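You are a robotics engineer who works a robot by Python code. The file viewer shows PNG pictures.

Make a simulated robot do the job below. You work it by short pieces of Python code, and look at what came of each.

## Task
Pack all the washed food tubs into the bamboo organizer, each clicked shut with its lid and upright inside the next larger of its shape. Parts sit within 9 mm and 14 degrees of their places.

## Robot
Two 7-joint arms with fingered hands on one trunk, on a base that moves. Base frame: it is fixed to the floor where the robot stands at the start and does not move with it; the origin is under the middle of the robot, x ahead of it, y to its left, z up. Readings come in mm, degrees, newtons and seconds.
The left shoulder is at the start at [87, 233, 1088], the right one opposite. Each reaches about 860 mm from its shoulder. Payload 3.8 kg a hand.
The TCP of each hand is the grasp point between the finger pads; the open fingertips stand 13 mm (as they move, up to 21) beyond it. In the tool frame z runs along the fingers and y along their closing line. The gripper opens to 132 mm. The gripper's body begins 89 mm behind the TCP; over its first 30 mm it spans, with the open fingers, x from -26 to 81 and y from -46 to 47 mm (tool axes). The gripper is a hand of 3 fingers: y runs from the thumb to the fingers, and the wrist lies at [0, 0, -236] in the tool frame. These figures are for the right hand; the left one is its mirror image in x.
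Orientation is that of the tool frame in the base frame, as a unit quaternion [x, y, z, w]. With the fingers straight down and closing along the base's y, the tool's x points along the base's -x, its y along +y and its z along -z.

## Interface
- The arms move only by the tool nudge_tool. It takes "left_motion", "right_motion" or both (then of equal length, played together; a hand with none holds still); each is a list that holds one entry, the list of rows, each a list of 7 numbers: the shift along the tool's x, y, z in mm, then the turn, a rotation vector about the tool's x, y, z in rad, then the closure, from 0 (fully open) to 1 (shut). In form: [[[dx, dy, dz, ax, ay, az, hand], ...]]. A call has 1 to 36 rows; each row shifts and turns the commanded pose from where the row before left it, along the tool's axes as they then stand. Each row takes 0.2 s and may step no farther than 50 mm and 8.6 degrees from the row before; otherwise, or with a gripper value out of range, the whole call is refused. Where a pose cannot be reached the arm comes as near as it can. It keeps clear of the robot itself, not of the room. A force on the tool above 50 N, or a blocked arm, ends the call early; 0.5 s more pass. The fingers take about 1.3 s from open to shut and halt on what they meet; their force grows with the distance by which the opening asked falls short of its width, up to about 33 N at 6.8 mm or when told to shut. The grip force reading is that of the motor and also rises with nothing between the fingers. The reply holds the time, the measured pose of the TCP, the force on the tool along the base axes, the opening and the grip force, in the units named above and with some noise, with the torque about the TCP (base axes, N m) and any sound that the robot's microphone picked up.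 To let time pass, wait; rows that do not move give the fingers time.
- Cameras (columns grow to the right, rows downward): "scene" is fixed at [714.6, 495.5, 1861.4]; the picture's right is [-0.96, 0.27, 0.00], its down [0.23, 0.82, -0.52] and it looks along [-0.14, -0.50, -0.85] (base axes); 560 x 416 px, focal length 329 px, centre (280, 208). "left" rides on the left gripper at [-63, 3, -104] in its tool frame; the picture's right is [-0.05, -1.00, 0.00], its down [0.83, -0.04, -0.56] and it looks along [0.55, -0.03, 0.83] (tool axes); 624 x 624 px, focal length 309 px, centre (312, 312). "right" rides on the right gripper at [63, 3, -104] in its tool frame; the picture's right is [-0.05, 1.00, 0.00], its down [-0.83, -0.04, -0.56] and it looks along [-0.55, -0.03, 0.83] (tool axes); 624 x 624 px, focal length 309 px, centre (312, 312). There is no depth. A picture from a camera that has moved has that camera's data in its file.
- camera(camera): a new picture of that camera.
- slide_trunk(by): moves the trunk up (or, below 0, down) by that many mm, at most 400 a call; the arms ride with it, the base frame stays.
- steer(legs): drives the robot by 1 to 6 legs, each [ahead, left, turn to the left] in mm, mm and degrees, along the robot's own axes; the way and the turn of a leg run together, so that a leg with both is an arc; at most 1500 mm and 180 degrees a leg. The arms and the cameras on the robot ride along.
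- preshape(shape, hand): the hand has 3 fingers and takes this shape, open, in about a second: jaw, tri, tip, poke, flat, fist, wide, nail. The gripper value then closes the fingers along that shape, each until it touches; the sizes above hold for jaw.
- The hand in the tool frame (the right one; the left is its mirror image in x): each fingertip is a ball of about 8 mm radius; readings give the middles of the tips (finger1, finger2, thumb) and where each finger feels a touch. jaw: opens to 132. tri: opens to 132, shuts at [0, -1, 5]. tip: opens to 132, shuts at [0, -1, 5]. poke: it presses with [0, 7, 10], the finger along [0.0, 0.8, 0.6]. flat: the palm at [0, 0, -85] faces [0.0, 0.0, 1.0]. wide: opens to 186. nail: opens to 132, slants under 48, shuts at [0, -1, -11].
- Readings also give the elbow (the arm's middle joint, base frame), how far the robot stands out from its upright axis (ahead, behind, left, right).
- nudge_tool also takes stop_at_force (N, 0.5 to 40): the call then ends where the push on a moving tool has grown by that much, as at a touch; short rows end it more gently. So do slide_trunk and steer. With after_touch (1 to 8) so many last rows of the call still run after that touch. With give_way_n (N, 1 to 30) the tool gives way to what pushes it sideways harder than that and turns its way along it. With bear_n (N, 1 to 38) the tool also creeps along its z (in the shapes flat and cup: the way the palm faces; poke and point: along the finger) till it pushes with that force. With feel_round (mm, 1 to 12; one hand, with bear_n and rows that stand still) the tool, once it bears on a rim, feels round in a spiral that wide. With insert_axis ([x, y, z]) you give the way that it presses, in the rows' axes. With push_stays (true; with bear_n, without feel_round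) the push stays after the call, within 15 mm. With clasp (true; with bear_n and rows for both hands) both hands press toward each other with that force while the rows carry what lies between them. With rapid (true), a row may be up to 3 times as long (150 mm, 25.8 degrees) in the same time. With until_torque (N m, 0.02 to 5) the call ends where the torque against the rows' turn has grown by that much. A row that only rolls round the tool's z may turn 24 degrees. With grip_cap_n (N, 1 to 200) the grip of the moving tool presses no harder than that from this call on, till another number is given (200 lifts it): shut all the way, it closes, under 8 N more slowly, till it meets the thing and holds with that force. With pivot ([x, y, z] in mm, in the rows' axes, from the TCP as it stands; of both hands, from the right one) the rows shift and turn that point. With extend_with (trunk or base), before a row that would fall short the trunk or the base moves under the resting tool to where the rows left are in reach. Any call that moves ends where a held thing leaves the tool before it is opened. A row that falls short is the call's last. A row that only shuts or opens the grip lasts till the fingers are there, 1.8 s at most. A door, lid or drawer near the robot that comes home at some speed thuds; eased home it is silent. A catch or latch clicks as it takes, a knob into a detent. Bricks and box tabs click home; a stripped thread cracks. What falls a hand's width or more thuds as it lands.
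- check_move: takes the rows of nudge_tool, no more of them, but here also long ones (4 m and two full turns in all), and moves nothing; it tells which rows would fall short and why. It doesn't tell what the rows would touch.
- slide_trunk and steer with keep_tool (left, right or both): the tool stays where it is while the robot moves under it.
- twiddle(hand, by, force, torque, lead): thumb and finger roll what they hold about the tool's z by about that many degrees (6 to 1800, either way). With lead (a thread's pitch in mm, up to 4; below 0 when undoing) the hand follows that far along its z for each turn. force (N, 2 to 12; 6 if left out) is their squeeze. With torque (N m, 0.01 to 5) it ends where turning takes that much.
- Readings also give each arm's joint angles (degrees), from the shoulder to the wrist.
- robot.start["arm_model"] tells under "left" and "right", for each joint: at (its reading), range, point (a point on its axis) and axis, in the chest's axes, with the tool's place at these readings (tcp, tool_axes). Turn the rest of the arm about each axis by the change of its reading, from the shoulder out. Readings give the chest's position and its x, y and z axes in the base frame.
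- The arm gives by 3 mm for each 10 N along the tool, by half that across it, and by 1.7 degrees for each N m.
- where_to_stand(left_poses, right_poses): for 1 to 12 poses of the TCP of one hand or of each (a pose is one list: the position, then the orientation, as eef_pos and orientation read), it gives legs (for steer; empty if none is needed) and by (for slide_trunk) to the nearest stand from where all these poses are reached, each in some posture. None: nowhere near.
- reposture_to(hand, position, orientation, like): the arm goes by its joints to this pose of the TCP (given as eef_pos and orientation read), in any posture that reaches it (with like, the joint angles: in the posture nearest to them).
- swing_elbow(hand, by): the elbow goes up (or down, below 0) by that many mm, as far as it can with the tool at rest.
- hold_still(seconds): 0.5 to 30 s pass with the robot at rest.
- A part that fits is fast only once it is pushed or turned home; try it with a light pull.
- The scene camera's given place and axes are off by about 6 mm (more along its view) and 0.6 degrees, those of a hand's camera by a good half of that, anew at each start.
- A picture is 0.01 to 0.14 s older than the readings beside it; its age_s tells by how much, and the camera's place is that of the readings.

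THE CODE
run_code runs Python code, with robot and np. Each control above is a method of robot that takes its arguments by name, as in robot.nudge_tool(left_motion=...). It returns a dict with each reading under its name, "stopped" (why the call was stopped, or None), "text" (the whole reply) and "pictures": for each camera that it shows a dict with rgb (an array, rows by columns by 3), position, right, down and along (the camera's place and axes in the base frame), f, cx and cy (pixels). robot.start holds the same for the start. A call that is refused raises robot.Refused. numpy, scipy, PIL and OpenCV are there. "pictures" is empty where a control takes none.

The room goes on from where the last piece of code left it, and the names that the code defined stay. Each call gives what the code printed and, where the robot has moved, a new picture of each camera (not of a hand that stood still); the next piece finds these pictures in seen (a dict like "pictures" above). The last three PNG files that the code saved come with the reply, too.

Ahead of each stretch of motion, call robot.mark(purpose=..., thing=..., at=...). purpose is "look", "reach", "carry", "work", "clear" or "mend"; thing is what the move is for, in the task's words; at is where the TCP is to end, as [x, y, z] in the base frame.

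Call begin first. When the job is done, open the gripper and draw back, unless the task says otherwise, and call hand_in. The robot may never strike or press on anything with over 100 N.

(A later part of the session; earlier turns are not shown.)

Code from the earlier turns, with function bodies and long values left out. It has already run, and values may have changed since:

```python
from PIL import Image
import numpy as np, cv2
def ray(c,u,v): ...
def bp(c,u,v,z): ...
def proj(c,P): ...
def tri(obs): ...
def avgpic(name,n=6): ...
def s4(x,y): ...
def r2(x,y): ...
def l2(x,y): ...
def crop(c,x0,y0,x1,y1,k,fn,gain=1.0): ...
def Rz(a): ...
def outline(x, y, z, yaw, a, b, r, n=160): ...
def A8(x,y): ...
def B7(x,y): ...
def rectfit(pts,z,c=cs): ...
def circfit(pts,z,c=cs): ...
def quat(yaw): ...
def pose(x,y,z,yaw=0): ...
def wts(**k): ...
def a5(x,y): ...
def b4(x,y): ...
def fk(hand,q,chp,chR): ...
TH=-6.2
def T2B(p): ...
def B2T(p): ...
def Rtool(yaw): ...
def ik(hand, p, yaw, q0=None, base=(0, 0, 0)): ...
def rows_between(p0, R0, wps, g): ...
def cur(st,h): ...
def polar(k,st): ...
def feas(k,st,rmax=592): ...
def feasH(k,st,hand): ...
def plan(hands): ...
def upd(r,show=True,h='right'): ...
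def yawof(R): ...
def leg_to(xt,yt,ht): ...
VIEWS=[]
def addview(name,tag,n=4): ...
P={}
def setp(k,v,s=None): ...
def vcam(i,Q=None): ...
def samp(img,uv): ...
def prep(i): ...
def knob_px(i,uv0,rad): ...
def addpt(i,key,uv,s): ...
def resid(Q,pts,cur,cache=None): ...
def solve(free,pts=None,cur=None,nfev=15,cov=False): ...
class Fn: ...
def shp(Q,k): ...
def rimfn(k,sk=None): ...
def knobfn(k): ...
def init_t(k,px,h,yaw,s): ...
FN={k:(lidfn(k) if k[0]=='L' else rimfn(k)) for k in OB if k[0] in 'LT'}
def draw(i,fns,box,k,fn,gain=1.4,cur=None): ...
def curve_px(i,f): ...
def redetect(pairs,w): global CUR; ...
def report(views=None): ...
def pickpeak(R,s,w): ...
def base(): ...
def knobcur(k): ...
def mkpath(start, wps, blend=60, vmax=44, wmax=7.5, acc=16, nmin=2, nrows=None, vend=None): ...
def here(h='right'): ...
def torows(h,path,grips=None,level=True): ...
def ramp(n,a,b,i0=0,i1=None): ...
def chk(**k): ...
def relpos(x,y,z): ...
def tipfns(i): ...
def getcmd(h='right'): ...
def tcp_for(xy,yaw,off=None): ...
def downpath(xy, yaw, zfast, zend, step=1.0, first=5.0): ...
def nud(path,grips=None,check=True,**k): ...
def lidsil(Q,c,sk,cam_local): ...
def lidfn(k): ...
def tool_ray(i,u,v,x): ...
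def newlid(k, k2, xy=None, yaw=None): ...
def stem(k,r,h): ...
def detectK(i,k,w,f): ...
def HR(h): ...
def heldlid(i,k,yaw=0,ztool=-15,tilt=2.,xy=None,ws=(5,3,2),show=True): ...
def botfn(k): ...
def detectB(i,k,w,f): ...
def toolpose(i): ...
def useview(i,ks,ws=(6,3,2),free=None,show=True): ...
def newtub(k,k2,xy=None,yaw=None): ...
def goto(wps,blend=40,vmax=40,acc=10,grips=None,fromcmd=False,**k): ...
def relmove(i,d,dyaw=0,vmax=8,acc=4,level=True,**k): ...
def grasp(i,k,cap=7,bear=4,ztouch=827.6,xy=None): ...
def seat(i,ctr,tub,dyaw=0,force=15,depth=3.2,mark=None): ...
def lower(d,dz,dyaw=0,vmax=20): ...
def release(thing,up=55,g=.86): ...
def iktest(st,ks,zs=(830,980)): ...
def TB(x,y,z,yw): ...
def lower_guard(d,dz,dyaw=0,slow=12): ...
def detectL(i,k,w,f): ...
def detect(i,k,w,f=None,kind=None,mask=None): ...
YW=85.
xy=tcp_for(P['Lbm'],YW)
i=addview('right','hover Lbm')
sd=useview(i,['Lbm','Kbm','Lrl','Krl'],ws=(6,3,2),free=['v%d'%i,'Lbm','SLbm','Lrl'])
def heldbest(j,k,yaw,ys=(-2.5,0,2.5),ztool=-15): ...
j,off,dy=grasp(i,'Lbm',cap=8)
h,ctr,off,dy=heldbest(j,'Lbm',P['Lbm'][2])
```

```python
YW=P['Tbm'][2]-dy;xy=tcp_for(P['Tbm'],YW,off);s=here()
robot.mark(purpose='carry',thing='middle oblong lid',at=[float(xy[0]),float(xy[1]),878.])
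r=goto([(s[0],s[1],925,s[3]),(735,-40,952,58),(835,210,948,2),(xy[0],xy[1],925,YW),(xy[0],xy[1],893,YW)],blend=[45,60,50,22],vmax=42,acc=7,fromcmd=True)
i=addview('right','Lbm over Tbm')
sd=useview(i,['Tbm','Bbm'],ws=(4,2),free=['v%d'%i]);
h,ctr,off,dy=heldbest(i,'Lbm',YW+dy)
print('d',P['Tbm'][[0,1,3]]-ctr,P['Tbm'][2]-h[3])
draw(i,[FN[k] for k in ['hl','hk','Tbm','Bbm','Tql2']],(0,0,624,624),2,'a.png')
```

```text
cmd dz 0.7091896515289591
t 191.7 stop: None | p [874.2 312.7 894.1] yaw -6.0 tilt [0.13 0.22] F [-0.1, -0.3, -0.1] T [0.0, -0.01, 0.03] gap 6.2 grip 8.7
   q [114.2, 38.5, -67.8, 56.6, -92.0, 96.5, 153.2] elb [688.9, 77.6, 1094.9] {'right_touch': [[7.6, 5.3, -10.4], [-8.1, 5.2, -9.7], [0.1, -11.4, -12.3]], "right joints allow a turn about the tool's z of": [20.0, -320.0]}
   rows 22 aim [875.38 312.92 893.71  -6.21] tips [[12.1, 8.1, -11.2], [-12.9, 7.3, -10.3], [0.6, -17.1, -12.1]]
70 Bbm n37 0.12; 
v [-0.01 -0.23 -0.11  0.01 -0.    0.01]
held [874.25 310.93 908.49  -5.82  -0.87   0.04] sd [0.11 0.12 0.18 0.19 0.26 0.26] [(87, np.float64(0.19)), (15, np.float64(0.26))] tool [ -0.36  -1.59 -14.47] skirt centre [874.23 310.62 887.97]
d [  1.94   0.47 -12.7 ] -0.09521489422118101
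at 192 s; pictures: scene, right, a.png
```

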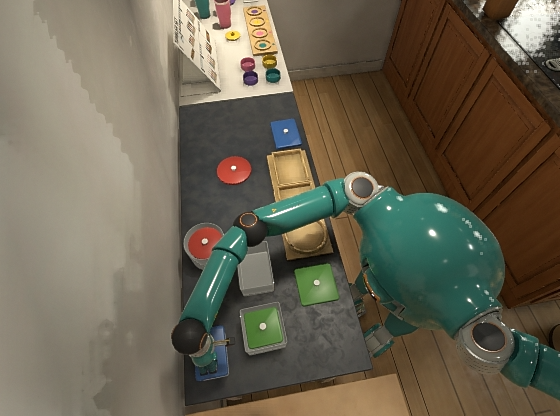

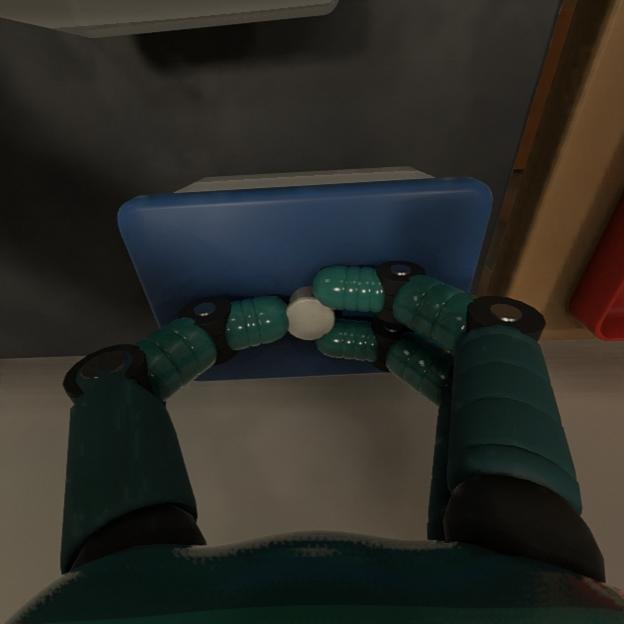

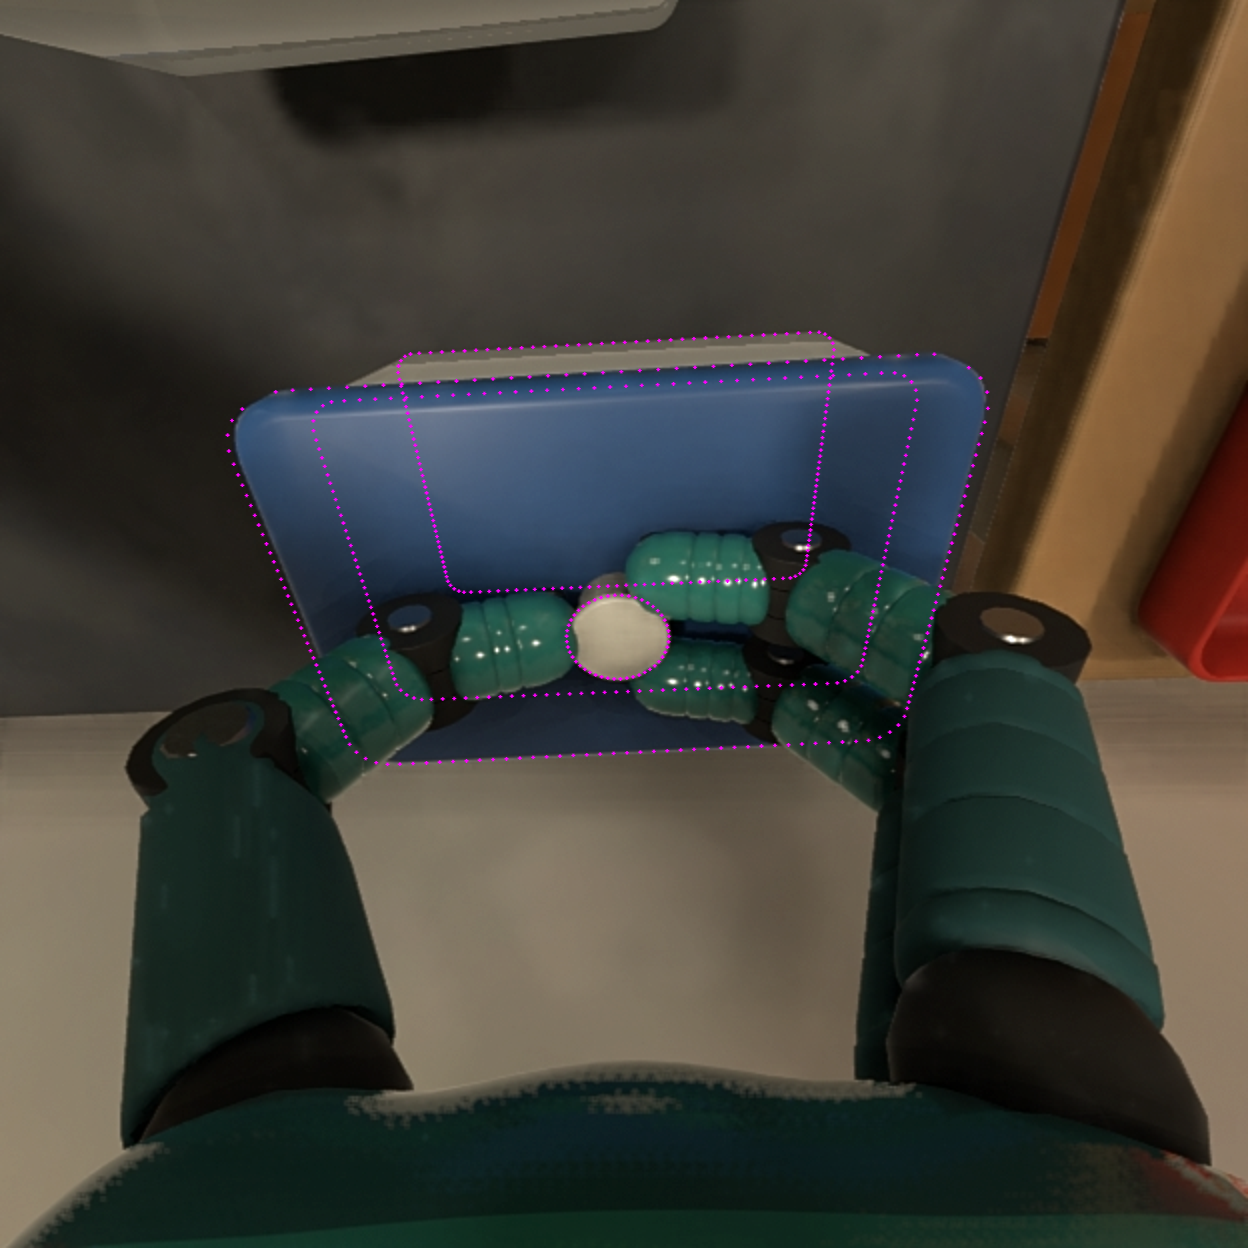

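```python
r=seat(i,ctr+[0,.3,0],'Tbm',dyaw=P['Tbm'][2]-h[3],force=20,mark='middle oblong lid')
i=addview('right','Lbm pressed')
sd=useview(i,['Bbm'],ws=(4,2),free=['v%d'%i])
h,ctr,off,dy=heldbest(i,'Lbm',P['Tbm'][2])
print('d',P['Tbm'][[0,1,3]]-ctr,P['Tbm'][2]-h[3],off,dy)
draw(i,[FN[k] for k in ['hl','hk','Bbm']],(60,112,564,462),2,'a.png')
```

```text
t 192.7 stop: None | p [876.6 311.9 879.1] yaw -6.0 tilt [0.13 0.22] F [0.7, -0.4, 0.5] T [-0.01, -0.02, 0.01] gap 6.1 grip 7.6
   q [113.0, 38.0, -68.2, 56.2, -92.6, 95.1, 152.9] elb [688.9, 81.1, 1087.4] {'right_touch': [[8.1, 5.2, -9.9], [-9.0, 4.6, -9.6], [-0.4, -11.6, -12.3]], "right joints allow a turn about the tool's z of": [20.0, -320.0]}
t 194.1 stop: None | p [876.9 312.7 876.9] yaw -6.2 tilt [0.48 0.43] F [-0.2, -1.7, 19.1] T [-0.06, 0.03, -0.02] gap 8.2 grip 7.7
   q [112.5, 38.0, -68.2, 56.4, -92.9, 94.4, 153.0] elb [686.9, 78.5, 1087.1] {'left_mean force': [0.2, 0.05, -0.16], 'right_mean force': [0.45, -0.65, 13.94], 'right_touch': [[9.6, 5.3, -6.8], [-9.7, 4.1, -8.0], [0.8, -13.7, -9.9]], "right joints allow a turn about the tool's z of": [20.0, -320.0], 'heard': 'snap'}
   tips [[12.4, 7.9, -12.2], [-11.6, 6.3, -11.2], [-0.2, -17.8, -12.6]]
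71 Bbm n37 0.10; 
v [-0.06 -0.83 -0.37  0.03 -0.   -0.  ]
held [875.98 312.56 892.12  -5.88  -0.62   1.2 ] sd [0.12 0.13 0.21 0.18 0.27 0.34] [(70, np.float64(0.29)), (15, np.float64(0.23))] tool [ -0.64  -2.27 -16.11] skirt centre [875.55 312.34 871.61]
d [ 0.62 -1.25  3.66] -0.032551808538607396 [-0.1 -2.7  4.4] 0.3034223456967302
at 194 s; pictures: scene, right, a.png
```

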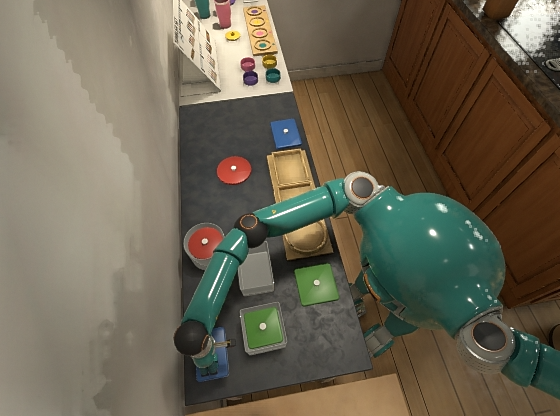

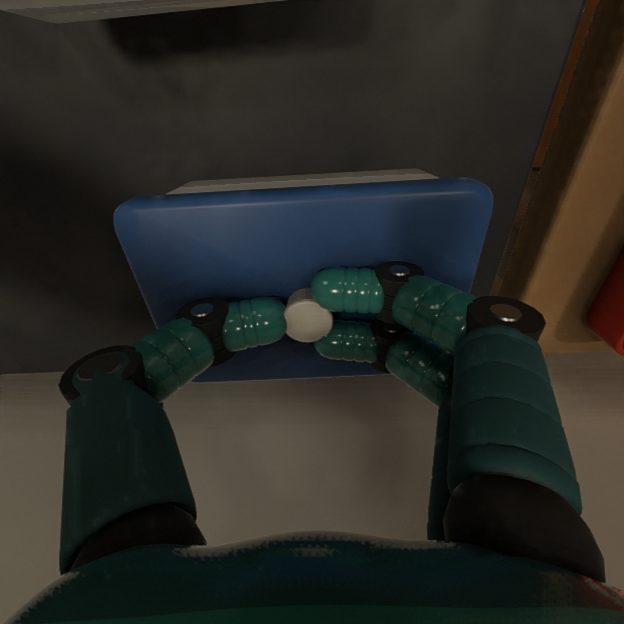

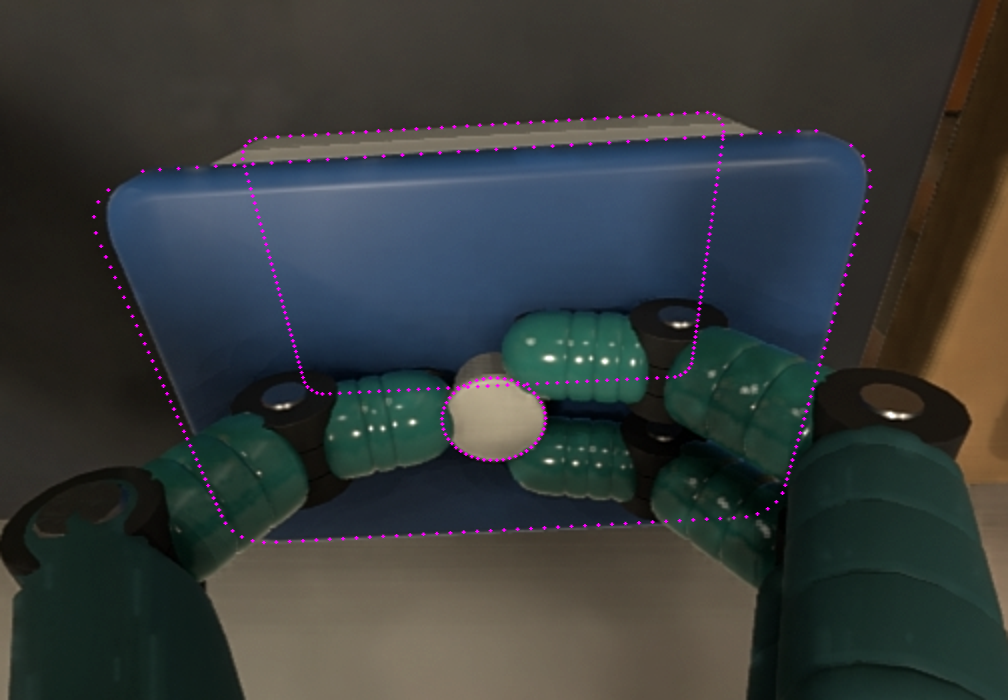

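```python
zs_pressed=P['Tbm'][3]-5.;s=here()
off=np.array([-.2,-1.7,6.]);YW=P['Tbl'][2]-dy;xy=tcp_for(P['Tbl'],YW,off)
robot.mark(purpose='carry',thing='middle oblong tub',at=[float(xy[0]),float(xy[1]),881.])
r=goto([(s[0],s[1],915,s[3]),(s[0]-10,s[1]-25,978,s[3]),(xy[0]+12,xy[1]+14,978,YW),(xy[0],xy[1],965,YW)],blend=[20,32,15],vmax=32,acc=5,fromcmd=True)
i=addview('right','Tbm over Tbl')
sd=useview(i,['Tbl','Bbl','Trl2'],ws=(5,3,2),free=['v%d'%i,'Tbl']);print(P['Tbl'])
h,ctr,off,dy=heldbest(i,'Lbm',YW+dy)
print('d',P['Tbl'][[0,1,3]]-ctr,P['Tbl'][2]-h[3],off,dy)
draw(i,[FN[k] for k in ['hl','hk','Tbl','Bbl','Trl2','Tql2']],(0,0,624,624),2,'a.png')
```

```text
cmd dz 11.623650389105933
t 198.0 stop: None | p [698.2 100.9 966.5] yaw -6.5 tilt [-0.36 -0.21] F [-0.1, 0.2, -2.5] T [0.01, 0.01, -0.02] gap 5.9 grip 8.5
   q [111.2, 89.0, -63.3, 120.6, -70.8, 97.1, 170.6] elb [590.7, -171.3, 1156.4] {'right_touch': [[8.0, 4.4, -10.9], [-7.8, 5.9, -11.3], [0.6, -11.1, -11.9]], "right joints allow a turn about the tool's z of": [0.0, -340.0]}
   rows 18 aim [698.31 100.88 976.62  -6.7 ] tips [[11.7, 8.5, -11.6], [-12.4, 7.7, -10.2], [-0.3, -16.8, -11.7]]
72 Tbl n57 0.17; 72 Bbl n35 0.31; 72 Trl2 n68 0.11; 
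v [ 0.35 -0.01  0.02  0.05  0.03 -0.03]
[698.31  99.17  -6.39 898.39]
held [698.73 100.49 979.46  -6.23  -1.1    0.32] sd [0.1  0.11 0.15 0.18 0.19 0.22] [(103, np.float64(0.16)), (10, np.float64(0.46))] tool [ -0.88  -1.76 -13.42] skirt centre [698.61 100.09 958.94]
d [ -0.3   -0.92 -60.55] -0.1586997557201748 [-0.95 -2.08  7.1 ] 0.26203290297313764
at 198 s; pictures: scene, right, a.png
```

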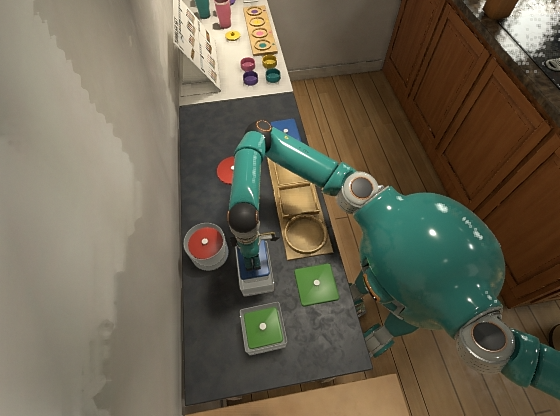

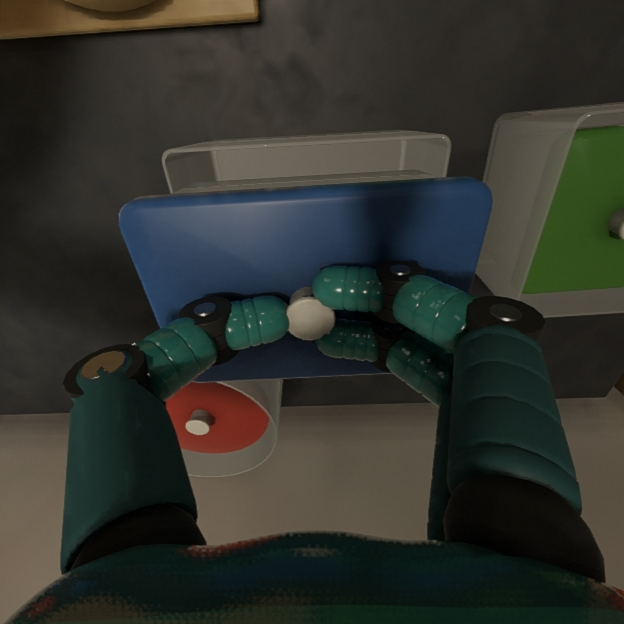

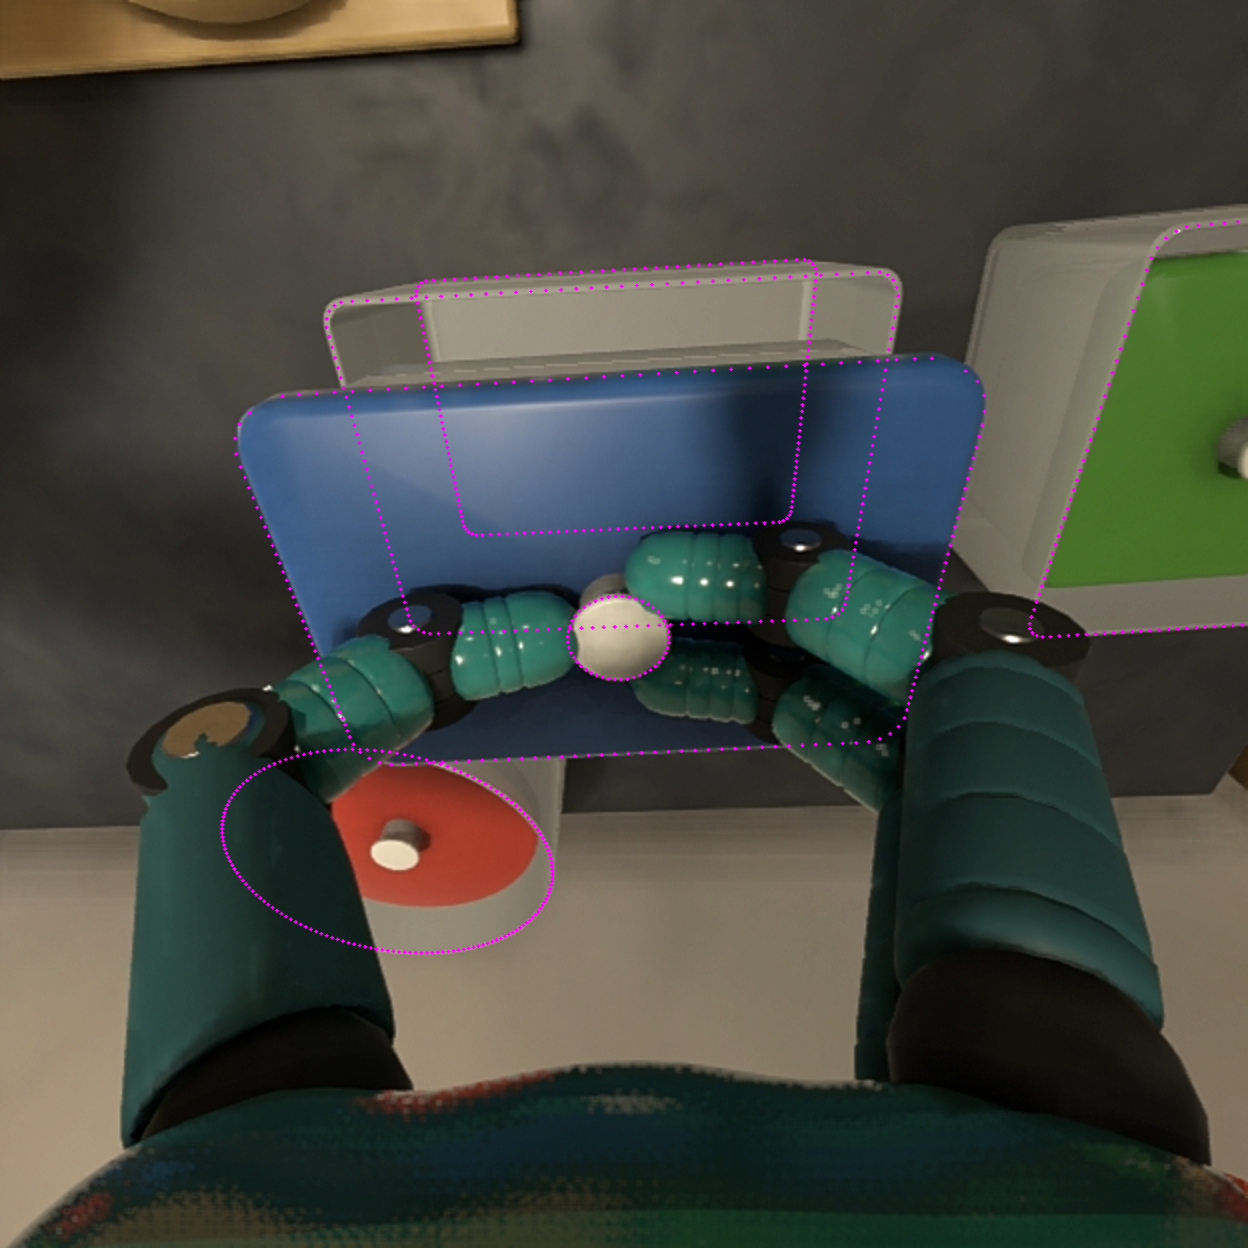

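```python
s=here();dz=zs_pressed+2.5-ctr[2]
pa=mkpath(s,[(s[0],s[1],s[2]+dz,s[3]+.3)],vmax=18,acc=4)
t=robot.check_move(right_motion=[torows('right',pa,level=False)])['text'];print(t[:600])
if 'short' not in t.split('\n')[0] or 'No row' in t or 'no row' in t:
    r=lower([-.2,-.4],dz,dyaw=0.2,vmax=18)
    i=addview('right','Tbm in Tbl')
    sd=useview(i,['Tbl','Bbl'],ws=(4,2),free=['v%d'%i])
    h,ctr,off,dy=heldbest(i,'Lbm',P['Tbl'][2],ztool=-14)
    print('d',P['Tbl'][[0,1,3]]-ctr,P['Tbl'][2]-h[3])
    draw(i,[FN[k] for k in ['hl','hk','Tbl','Bbl']],(0,62,624,512),2,'a.png')
```

```text
every row is in reach
right fingertips at the last pose, as now bent (base frame): [[687.0, 110.0, 892.0], [710.0, 107.0, 892.0], [696.0, 84.0, 893.0]]
t 200.5 stop: None | p [698.3 100.7 881.5] yaw -6.7 tilt [-0.36 -0.21] F [-0.3, -0.1, -1.0] T [0.01, -0.05, -0.02] gap 6.0 grip 7.5
   q [102.3, 88.5, -69.1, 124.8, -80.7, 86.2, 171.5] elb [594.2, -178.0, 1134.5] {'right_touch': [[8.0, 4.1, -10.4], [-8.9, 5.4, -8.4], [0.0, -11.0, -11.9]], "right joints allow a turn about the tool's z of": [0.0, -340.0]}
   rows 10 aim [698.   100.5  880.33  -6.34]
73 Tbl n109 0.27; 73 Bbl n35 0.07; 
v [ 0.15  0.01 -0.38  0.04 -0.01 -0.  ]
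held [698.45  99.42 893.68  -6.58   0.13   0.19] sd [0.12 0.14 0.17 0.32 0.23 0.2 ] [(100, np.float64(0.22)), (9, np.float64(0.29))] tool [ -1.46  -1.81 -12.98] skirt centre [698.38  99.46 873.17]
d [-0.07 -0.29 25.22] 0.19043407685532454
at 201 s; pictures: scene, right, a.png
```

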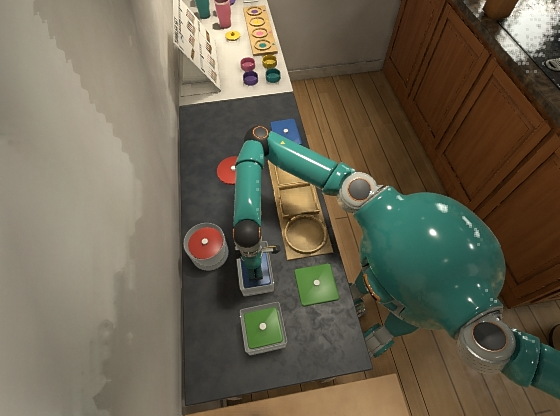

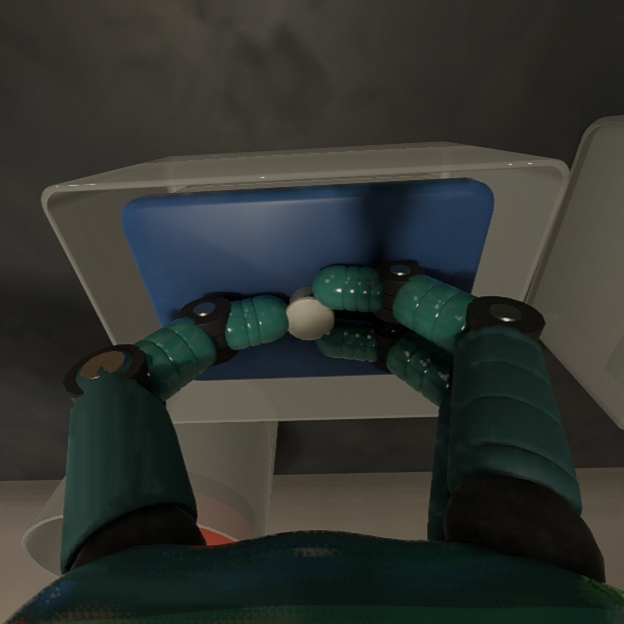

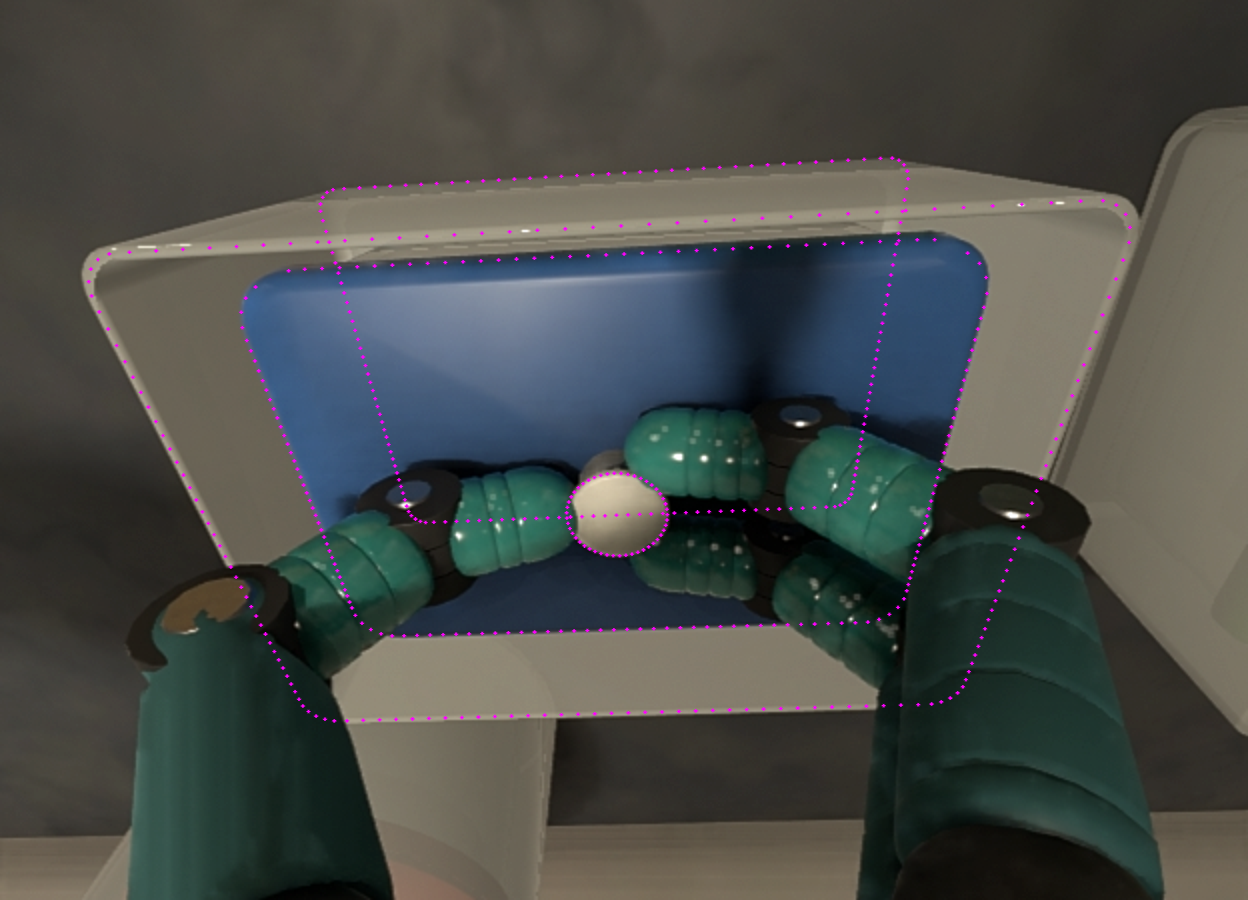

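```python
r=release('middle oblong tub',up=60,g=.85)
i=addview('right','above Tbl')
sd=useview(i,['Tbl','Bbl','Trl2','Tql2'],ws=(4,2),free=['v%d'%i])
h,ctr,obs=heldlid(i,'Lbm',yaw=P['Tbl'][2],ztool=here()[2]-893.5,xy=P['Tbl'][:2])
print('d',P['Tbl'][[0,1,3]]-ctr,P['Tbl'][2]-h[3])
draw(i,[FN[k] for k in ['Tbl','Bbl','hl','hk','Trl2','Tql2']],(0,0,624,500),2,'a.png')
print([(k,v['name'],v['tag']) for k,v in enumerate(VIEWS[:19])])
```

```text
t 203.4 stop: None | p [697.2 101.5 940.2] yaw -6.5 tilt [-0.48 -0.43] F [0.3, -0.3, 0.4] T [0.01, 0.0, 0.0] gap 27.2 grip 0.0
   q [108.0, 89.1, -64.6, 122.5, -73.7, 93.6, 171.0] elb [587.6, -176.5, 1150.0] {"right joints allow a turn about the tool's z of": [0.0, -340.0]}
74 Tbl n107 0.22; 74 Bbl n35 0.40; 74 Trl2 n67 0.27; 74 Tql2 n31 0.08; 
v [ 0.84 -1.28  0.21  0.14  0.12  0.02]
held [697.71  99.87 894.66  -6.15   0.7    0.47] sd [0.17 0.11 0.42 0.23 0.35 0.4 ] [(125, np.float64(0.23)), (48, np.float64(0.22))] tool [-1.44 -1.68 45.23] skirt centre [697.54 100.12 874.14]
d [ 0.77 -0.95 24.24] -0.24065731977105909
[(0, 'scene', 'start'), (1, 'right', 'start'), (2, 'left', 'start'), (3, 'right', 'stand1'), (4, 'left', 'stand1'), (5, 'scene', 'stand1'), (6, 'right', 'over Lrx'), (7, 'right', 'near Lrx'), (8, 'left', 'park'), (9, 'right', 'touch Lrx'), (10, 'right', 'grip Lrx'), (11, 'right', 'grip Lrx'), (12, 'right', 'lid over Trx'), (13, 'right', 'nail over Lrx'), (14, 'right', 'nail over Lrx'), (15, 'right', 'nail over Lrx'), (16, 'right', 'nail grip Lrx'), (17, 'right', 'lid over Trx'), (18, 'right', 'lid on Trx')]
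at 203 s; pictures: scene, right, a.png
```

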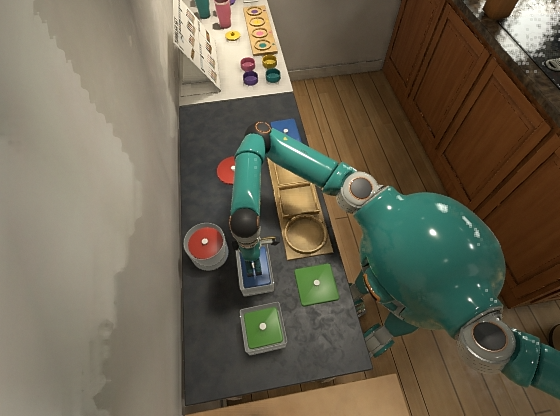

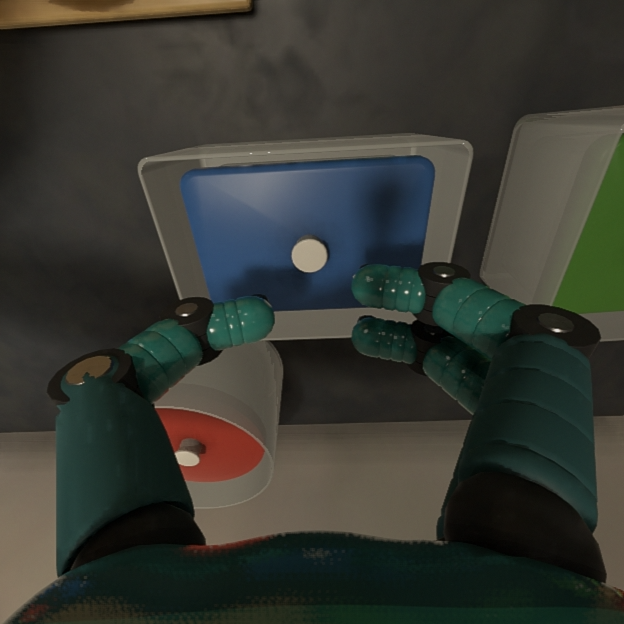

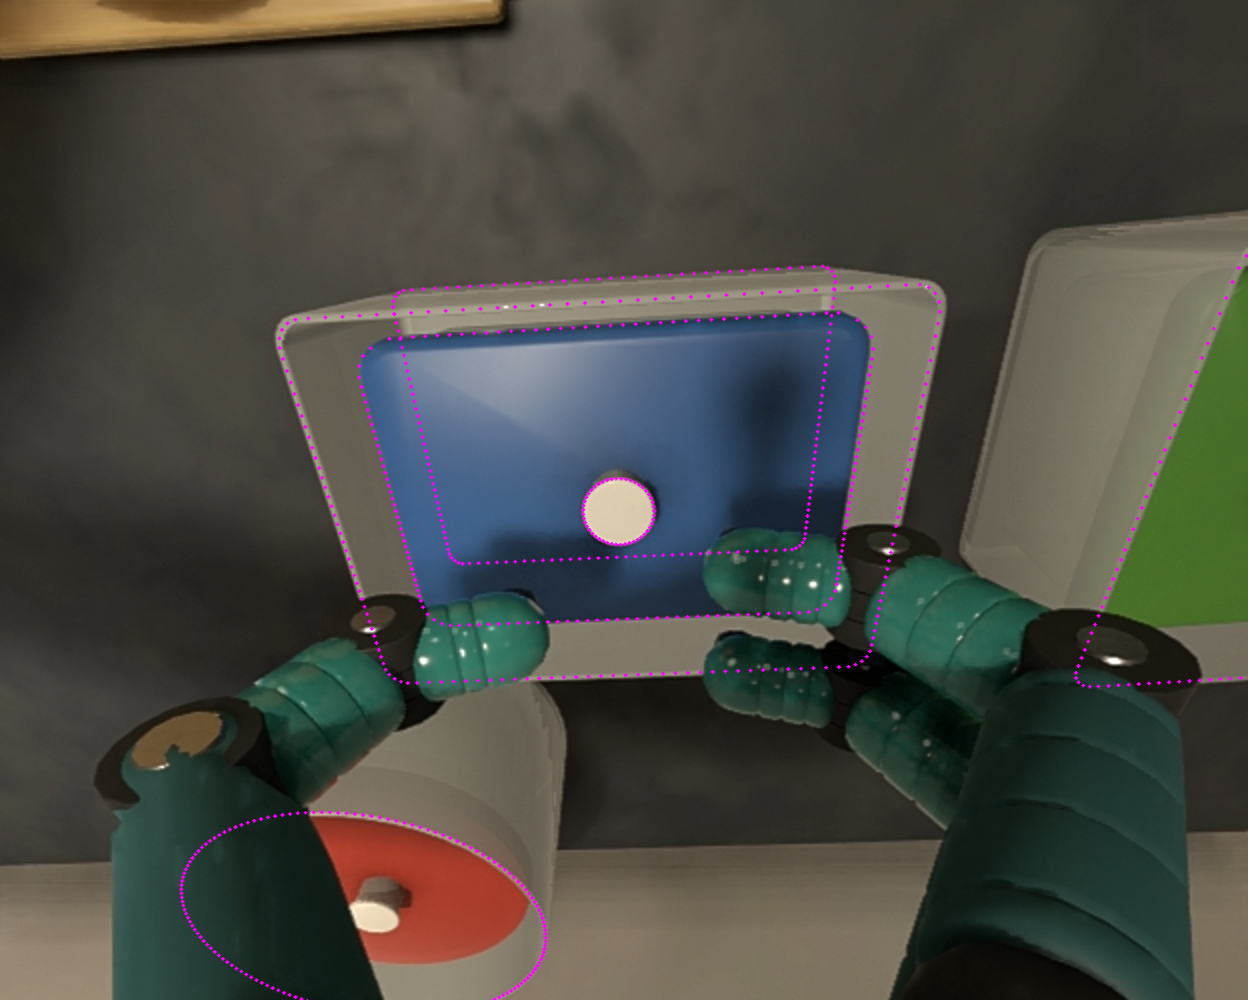

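```python
oc=np.array([[506,19,835],[486,-115,835],[465,-250,835.]])
for k,v in enumerate(VIEWS):
    c=vcam(k);ok=(oc-c['position'])@c['along']>30;uv=proj(c,oc)
    ins=ok&(uv[:,0]>-60)&(uv[:,0]<684)&(uv[:,1]>-40)&(uv[:,1]<560)
    if ins.any(): print(k,v['name'],v['tag'],np.round(c['position']),np.round(uv[ins]).tolist(),ins)
crop(VIEWS[3],0,0,624,624,2,'a.png',1.3)
crop(VIEWS[1],0,0,624,624,2,'b.png',1.3)
```

```text
0 scene start [ 716.  493. 1874.] [[303.0, 236.0], [297.0, 203.0], [292.0, 174.0]] [ True  True  True]
1 right start [ 220. -236. 1188.] [[498.0, 333.0], [406.0, 326.0], [310.0, 318.0]] [ True  True  True]
2 left start [ 578.   72. 1175.] [[358.0, 191.0], [477.0, 217.0], [586.0, 241.0]] [ True  True  True]
3 right stand1 [ 446. -174. 1187.] [[491.0, 180.0], [368.0, 154.0], [234.0, 125.0]] [ True  True  True]
4 left stand1 [ 778.  162. 1175.] [[385.0, 348.0], [469.0, 367.0], [545.0, 385.0]] [ True  True  True]
5 scene stand1 [ 716.  493. 1874.] [[303.0, 236.0], [297.0, 203.0], [292.0, 174.0]] [ True  True  True]
8 left park [ 354.  700. 1175.] [[195.0, 482.0], [165.0, 506.0], [139.0, 526.0]] [ True  True  True]
15 right nail over Lrx [ 477. -595.  957.] [[681.0, 538.0], [664.0, 476.0]] [False  True  True]
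17 right lid over Trx [ 496. -518.  975.] [[674.0, 535.0], [658.0, 482.0], [634.0, 397.0]] [ True  True  True]
18 right lid on Trx [ 495. -519.  962.] [[672.0, 499.0], [651.0, 415.0]] [False  True  True]
19 right lid pressed Trx [ 495. -518.  960.] [[675.0, 502.0], [655.0, 418.0]] [False  True  True]
29 left Trs over Trm [ 355.  701. 1176.] [[196.0, 482.0], [166.0, 506.0], [140.0, 526.0]] [ True  True  True]
36 left lid over Trm [ 183.  650. 1174.] [[197.0, 486.0], [155.0, 504.0], [116.0, 519.0]] [ True  True  True]
39 left lift Trm [ 183.  650. 1174.] [[197.0, 486.0], [155.0, 504.0], [116.0, 519.0]] [ True  True  True]
68 right hover Lbm [ 689. -218.  955.] [[614.0, 465.0]] [ True False False]
69 right grip Lbm [ 686. -218.  935.] [[637.0, 499.0]] [ True False False]
at 203 s; pictures: a.png, b.png
```

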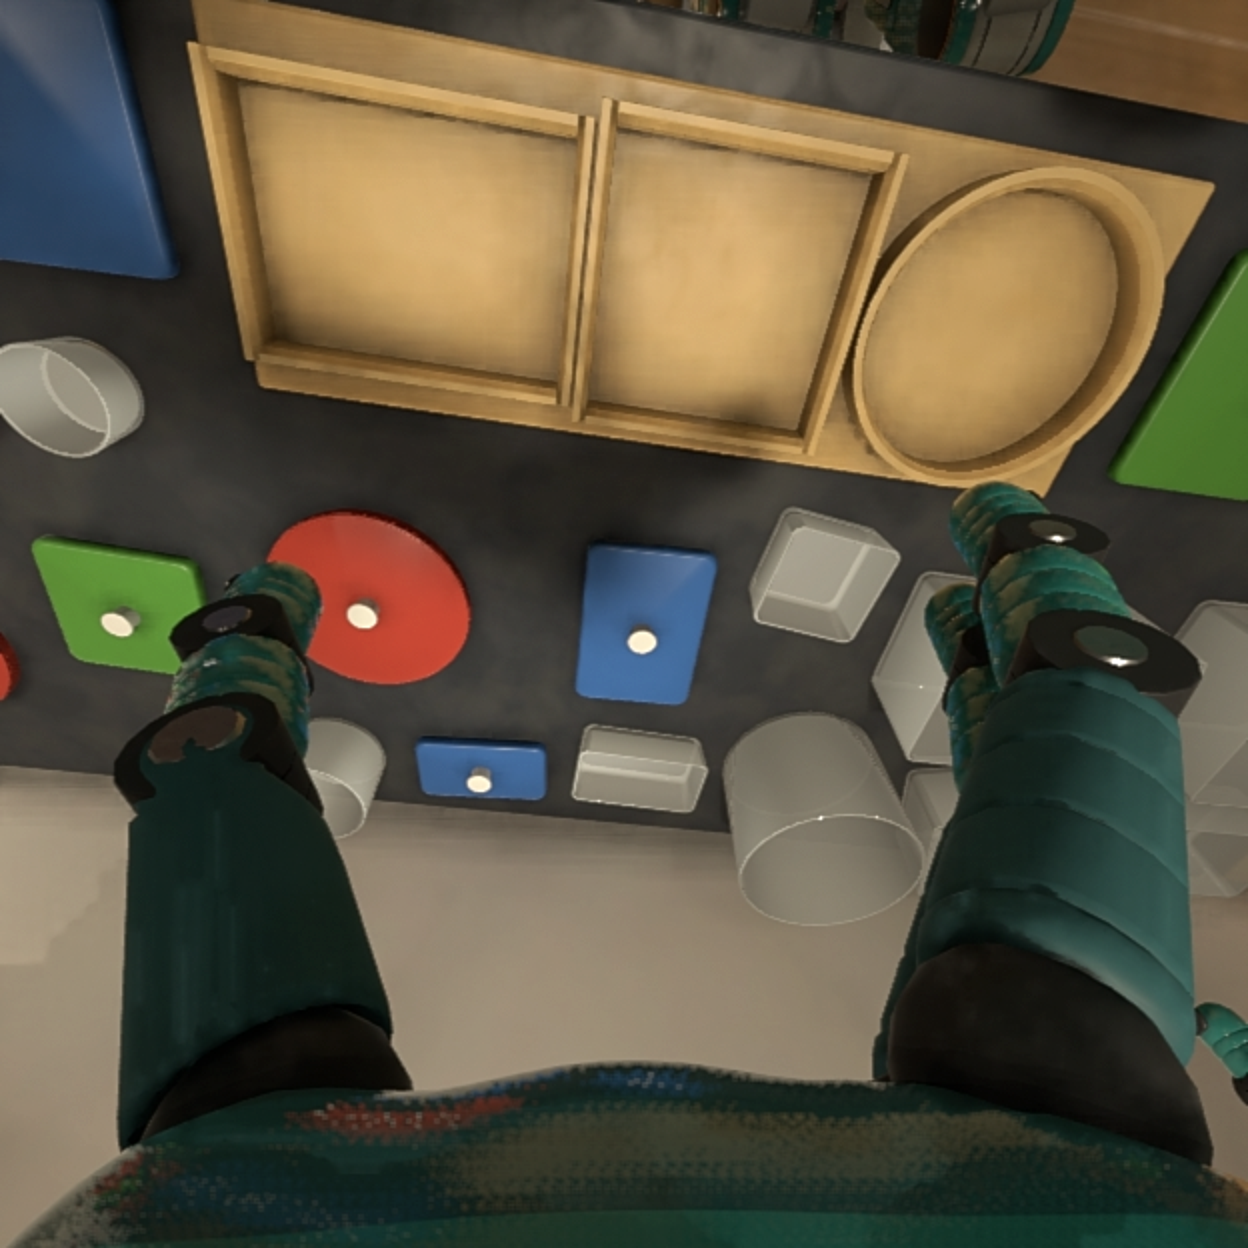

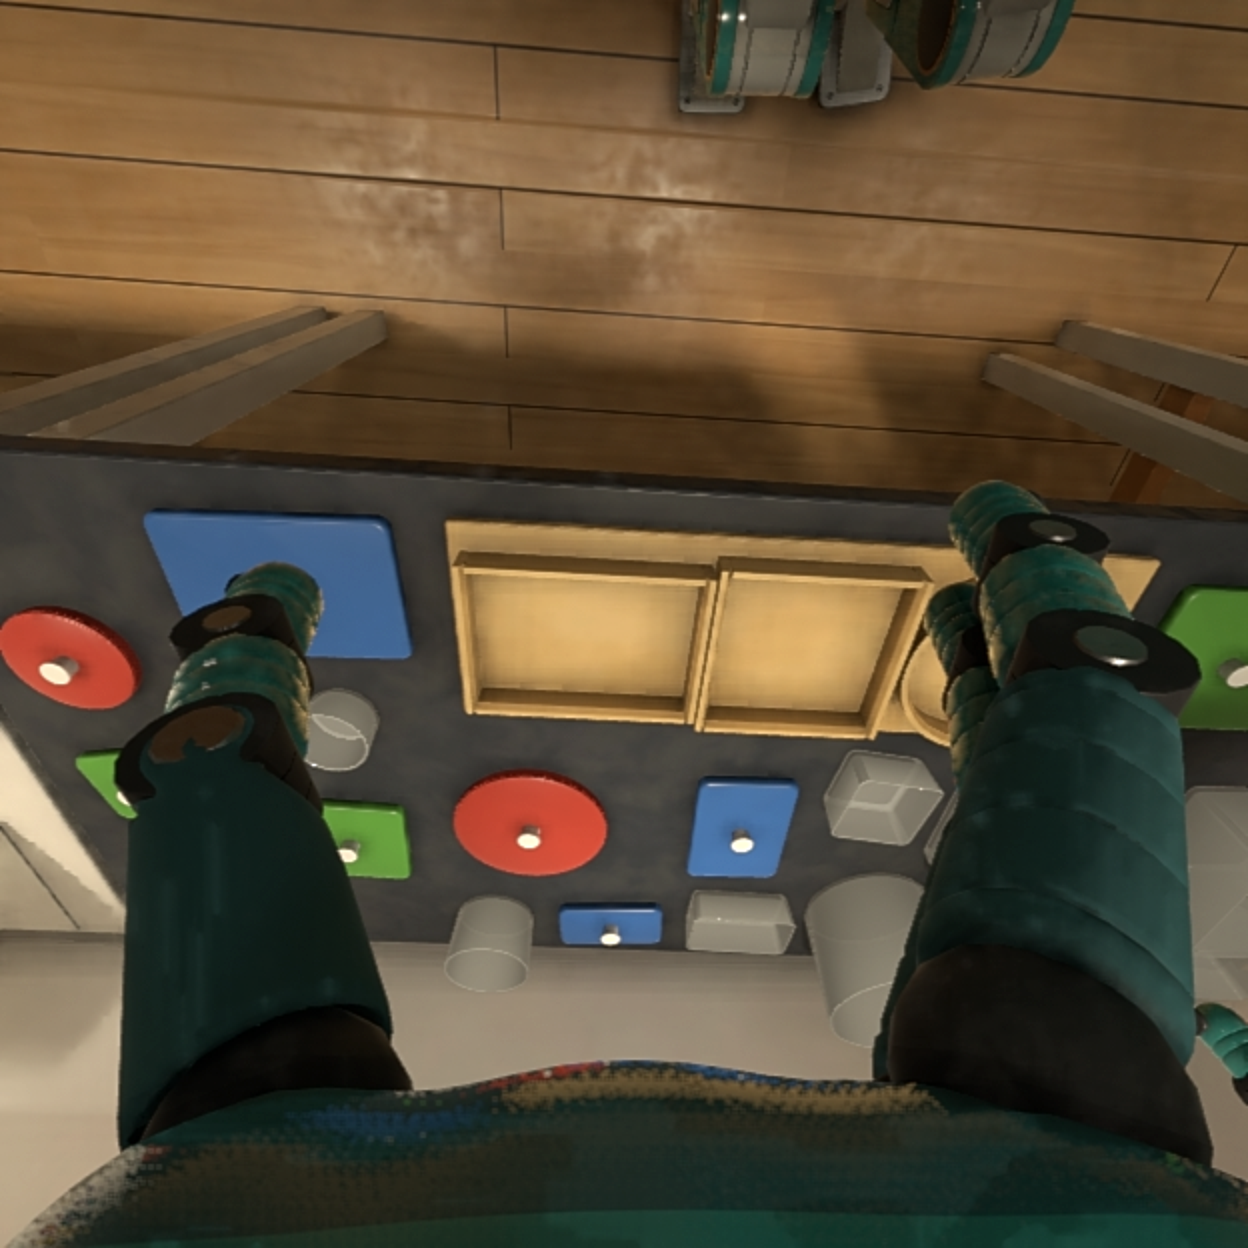

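```python
def ortho(i,z,x0=400,x1=600,y0=-330,y1=170,k=2.6,gain=1.3,grid=20):
    ys=np.arange(y1,y0,-1/k);xs=np.arange(x1,x0,-1/k);Y,X=np.meshgrid(ys,xs)
    W=np.c_[X.ravel(),Y.ravel(),np.zeros(X.size)]@Rz(TH).T+[0,0,z]
    uv=proj(vcam(i),W).reshape(*X.shape,2)-.5
    im=cv2.remap(np.clip(VIEWS[i]['rgb'].astype(np.float32)*gain,0,255),uv[...,0].astype(np.float32),uv[...,1].astype(np.float32),cv2.INTER_CUBIC)
    im=np.clip(im,0,255).astype(np.uint8).copy()
    if grid:
        for y in range(int(np.ceil(y0/grid))*grid,int(y1),grid):
            for x in range(int(np.ceil(x0/grid))*grid,int(x1),grid): cv2.circle(im,(int(round((y1-y)*k)),int(round((x1-x)*k))),1,(0,0,255),-1)
            cv2.putText(im,str(y),(int((y1-y)*k)-14,12),0,.36,(255,255,255),1)
        for x in range(int(np.ceil(x0/grid))*grid,int(x1),grid): cv2.putText(im,str(x),(2,int((x1-x)*k)+4),0,.36,(255,255,255),1)
    return im
print(T2B((100,0)),Rz(TH)@[100,0,0])
Image.fromarray(np.vstack([ortho(3,848),ortho(2,848)])).save('a.png')
Image.fromarray(np.vstack([ortho(1,848),ortho(4,848)])).save('b.png')
```

```text
[ 99.42 -10.8    0.  ] [ 99.42 -10.8    0.  ]
at 203 s; pictures: a.png, b.png
```

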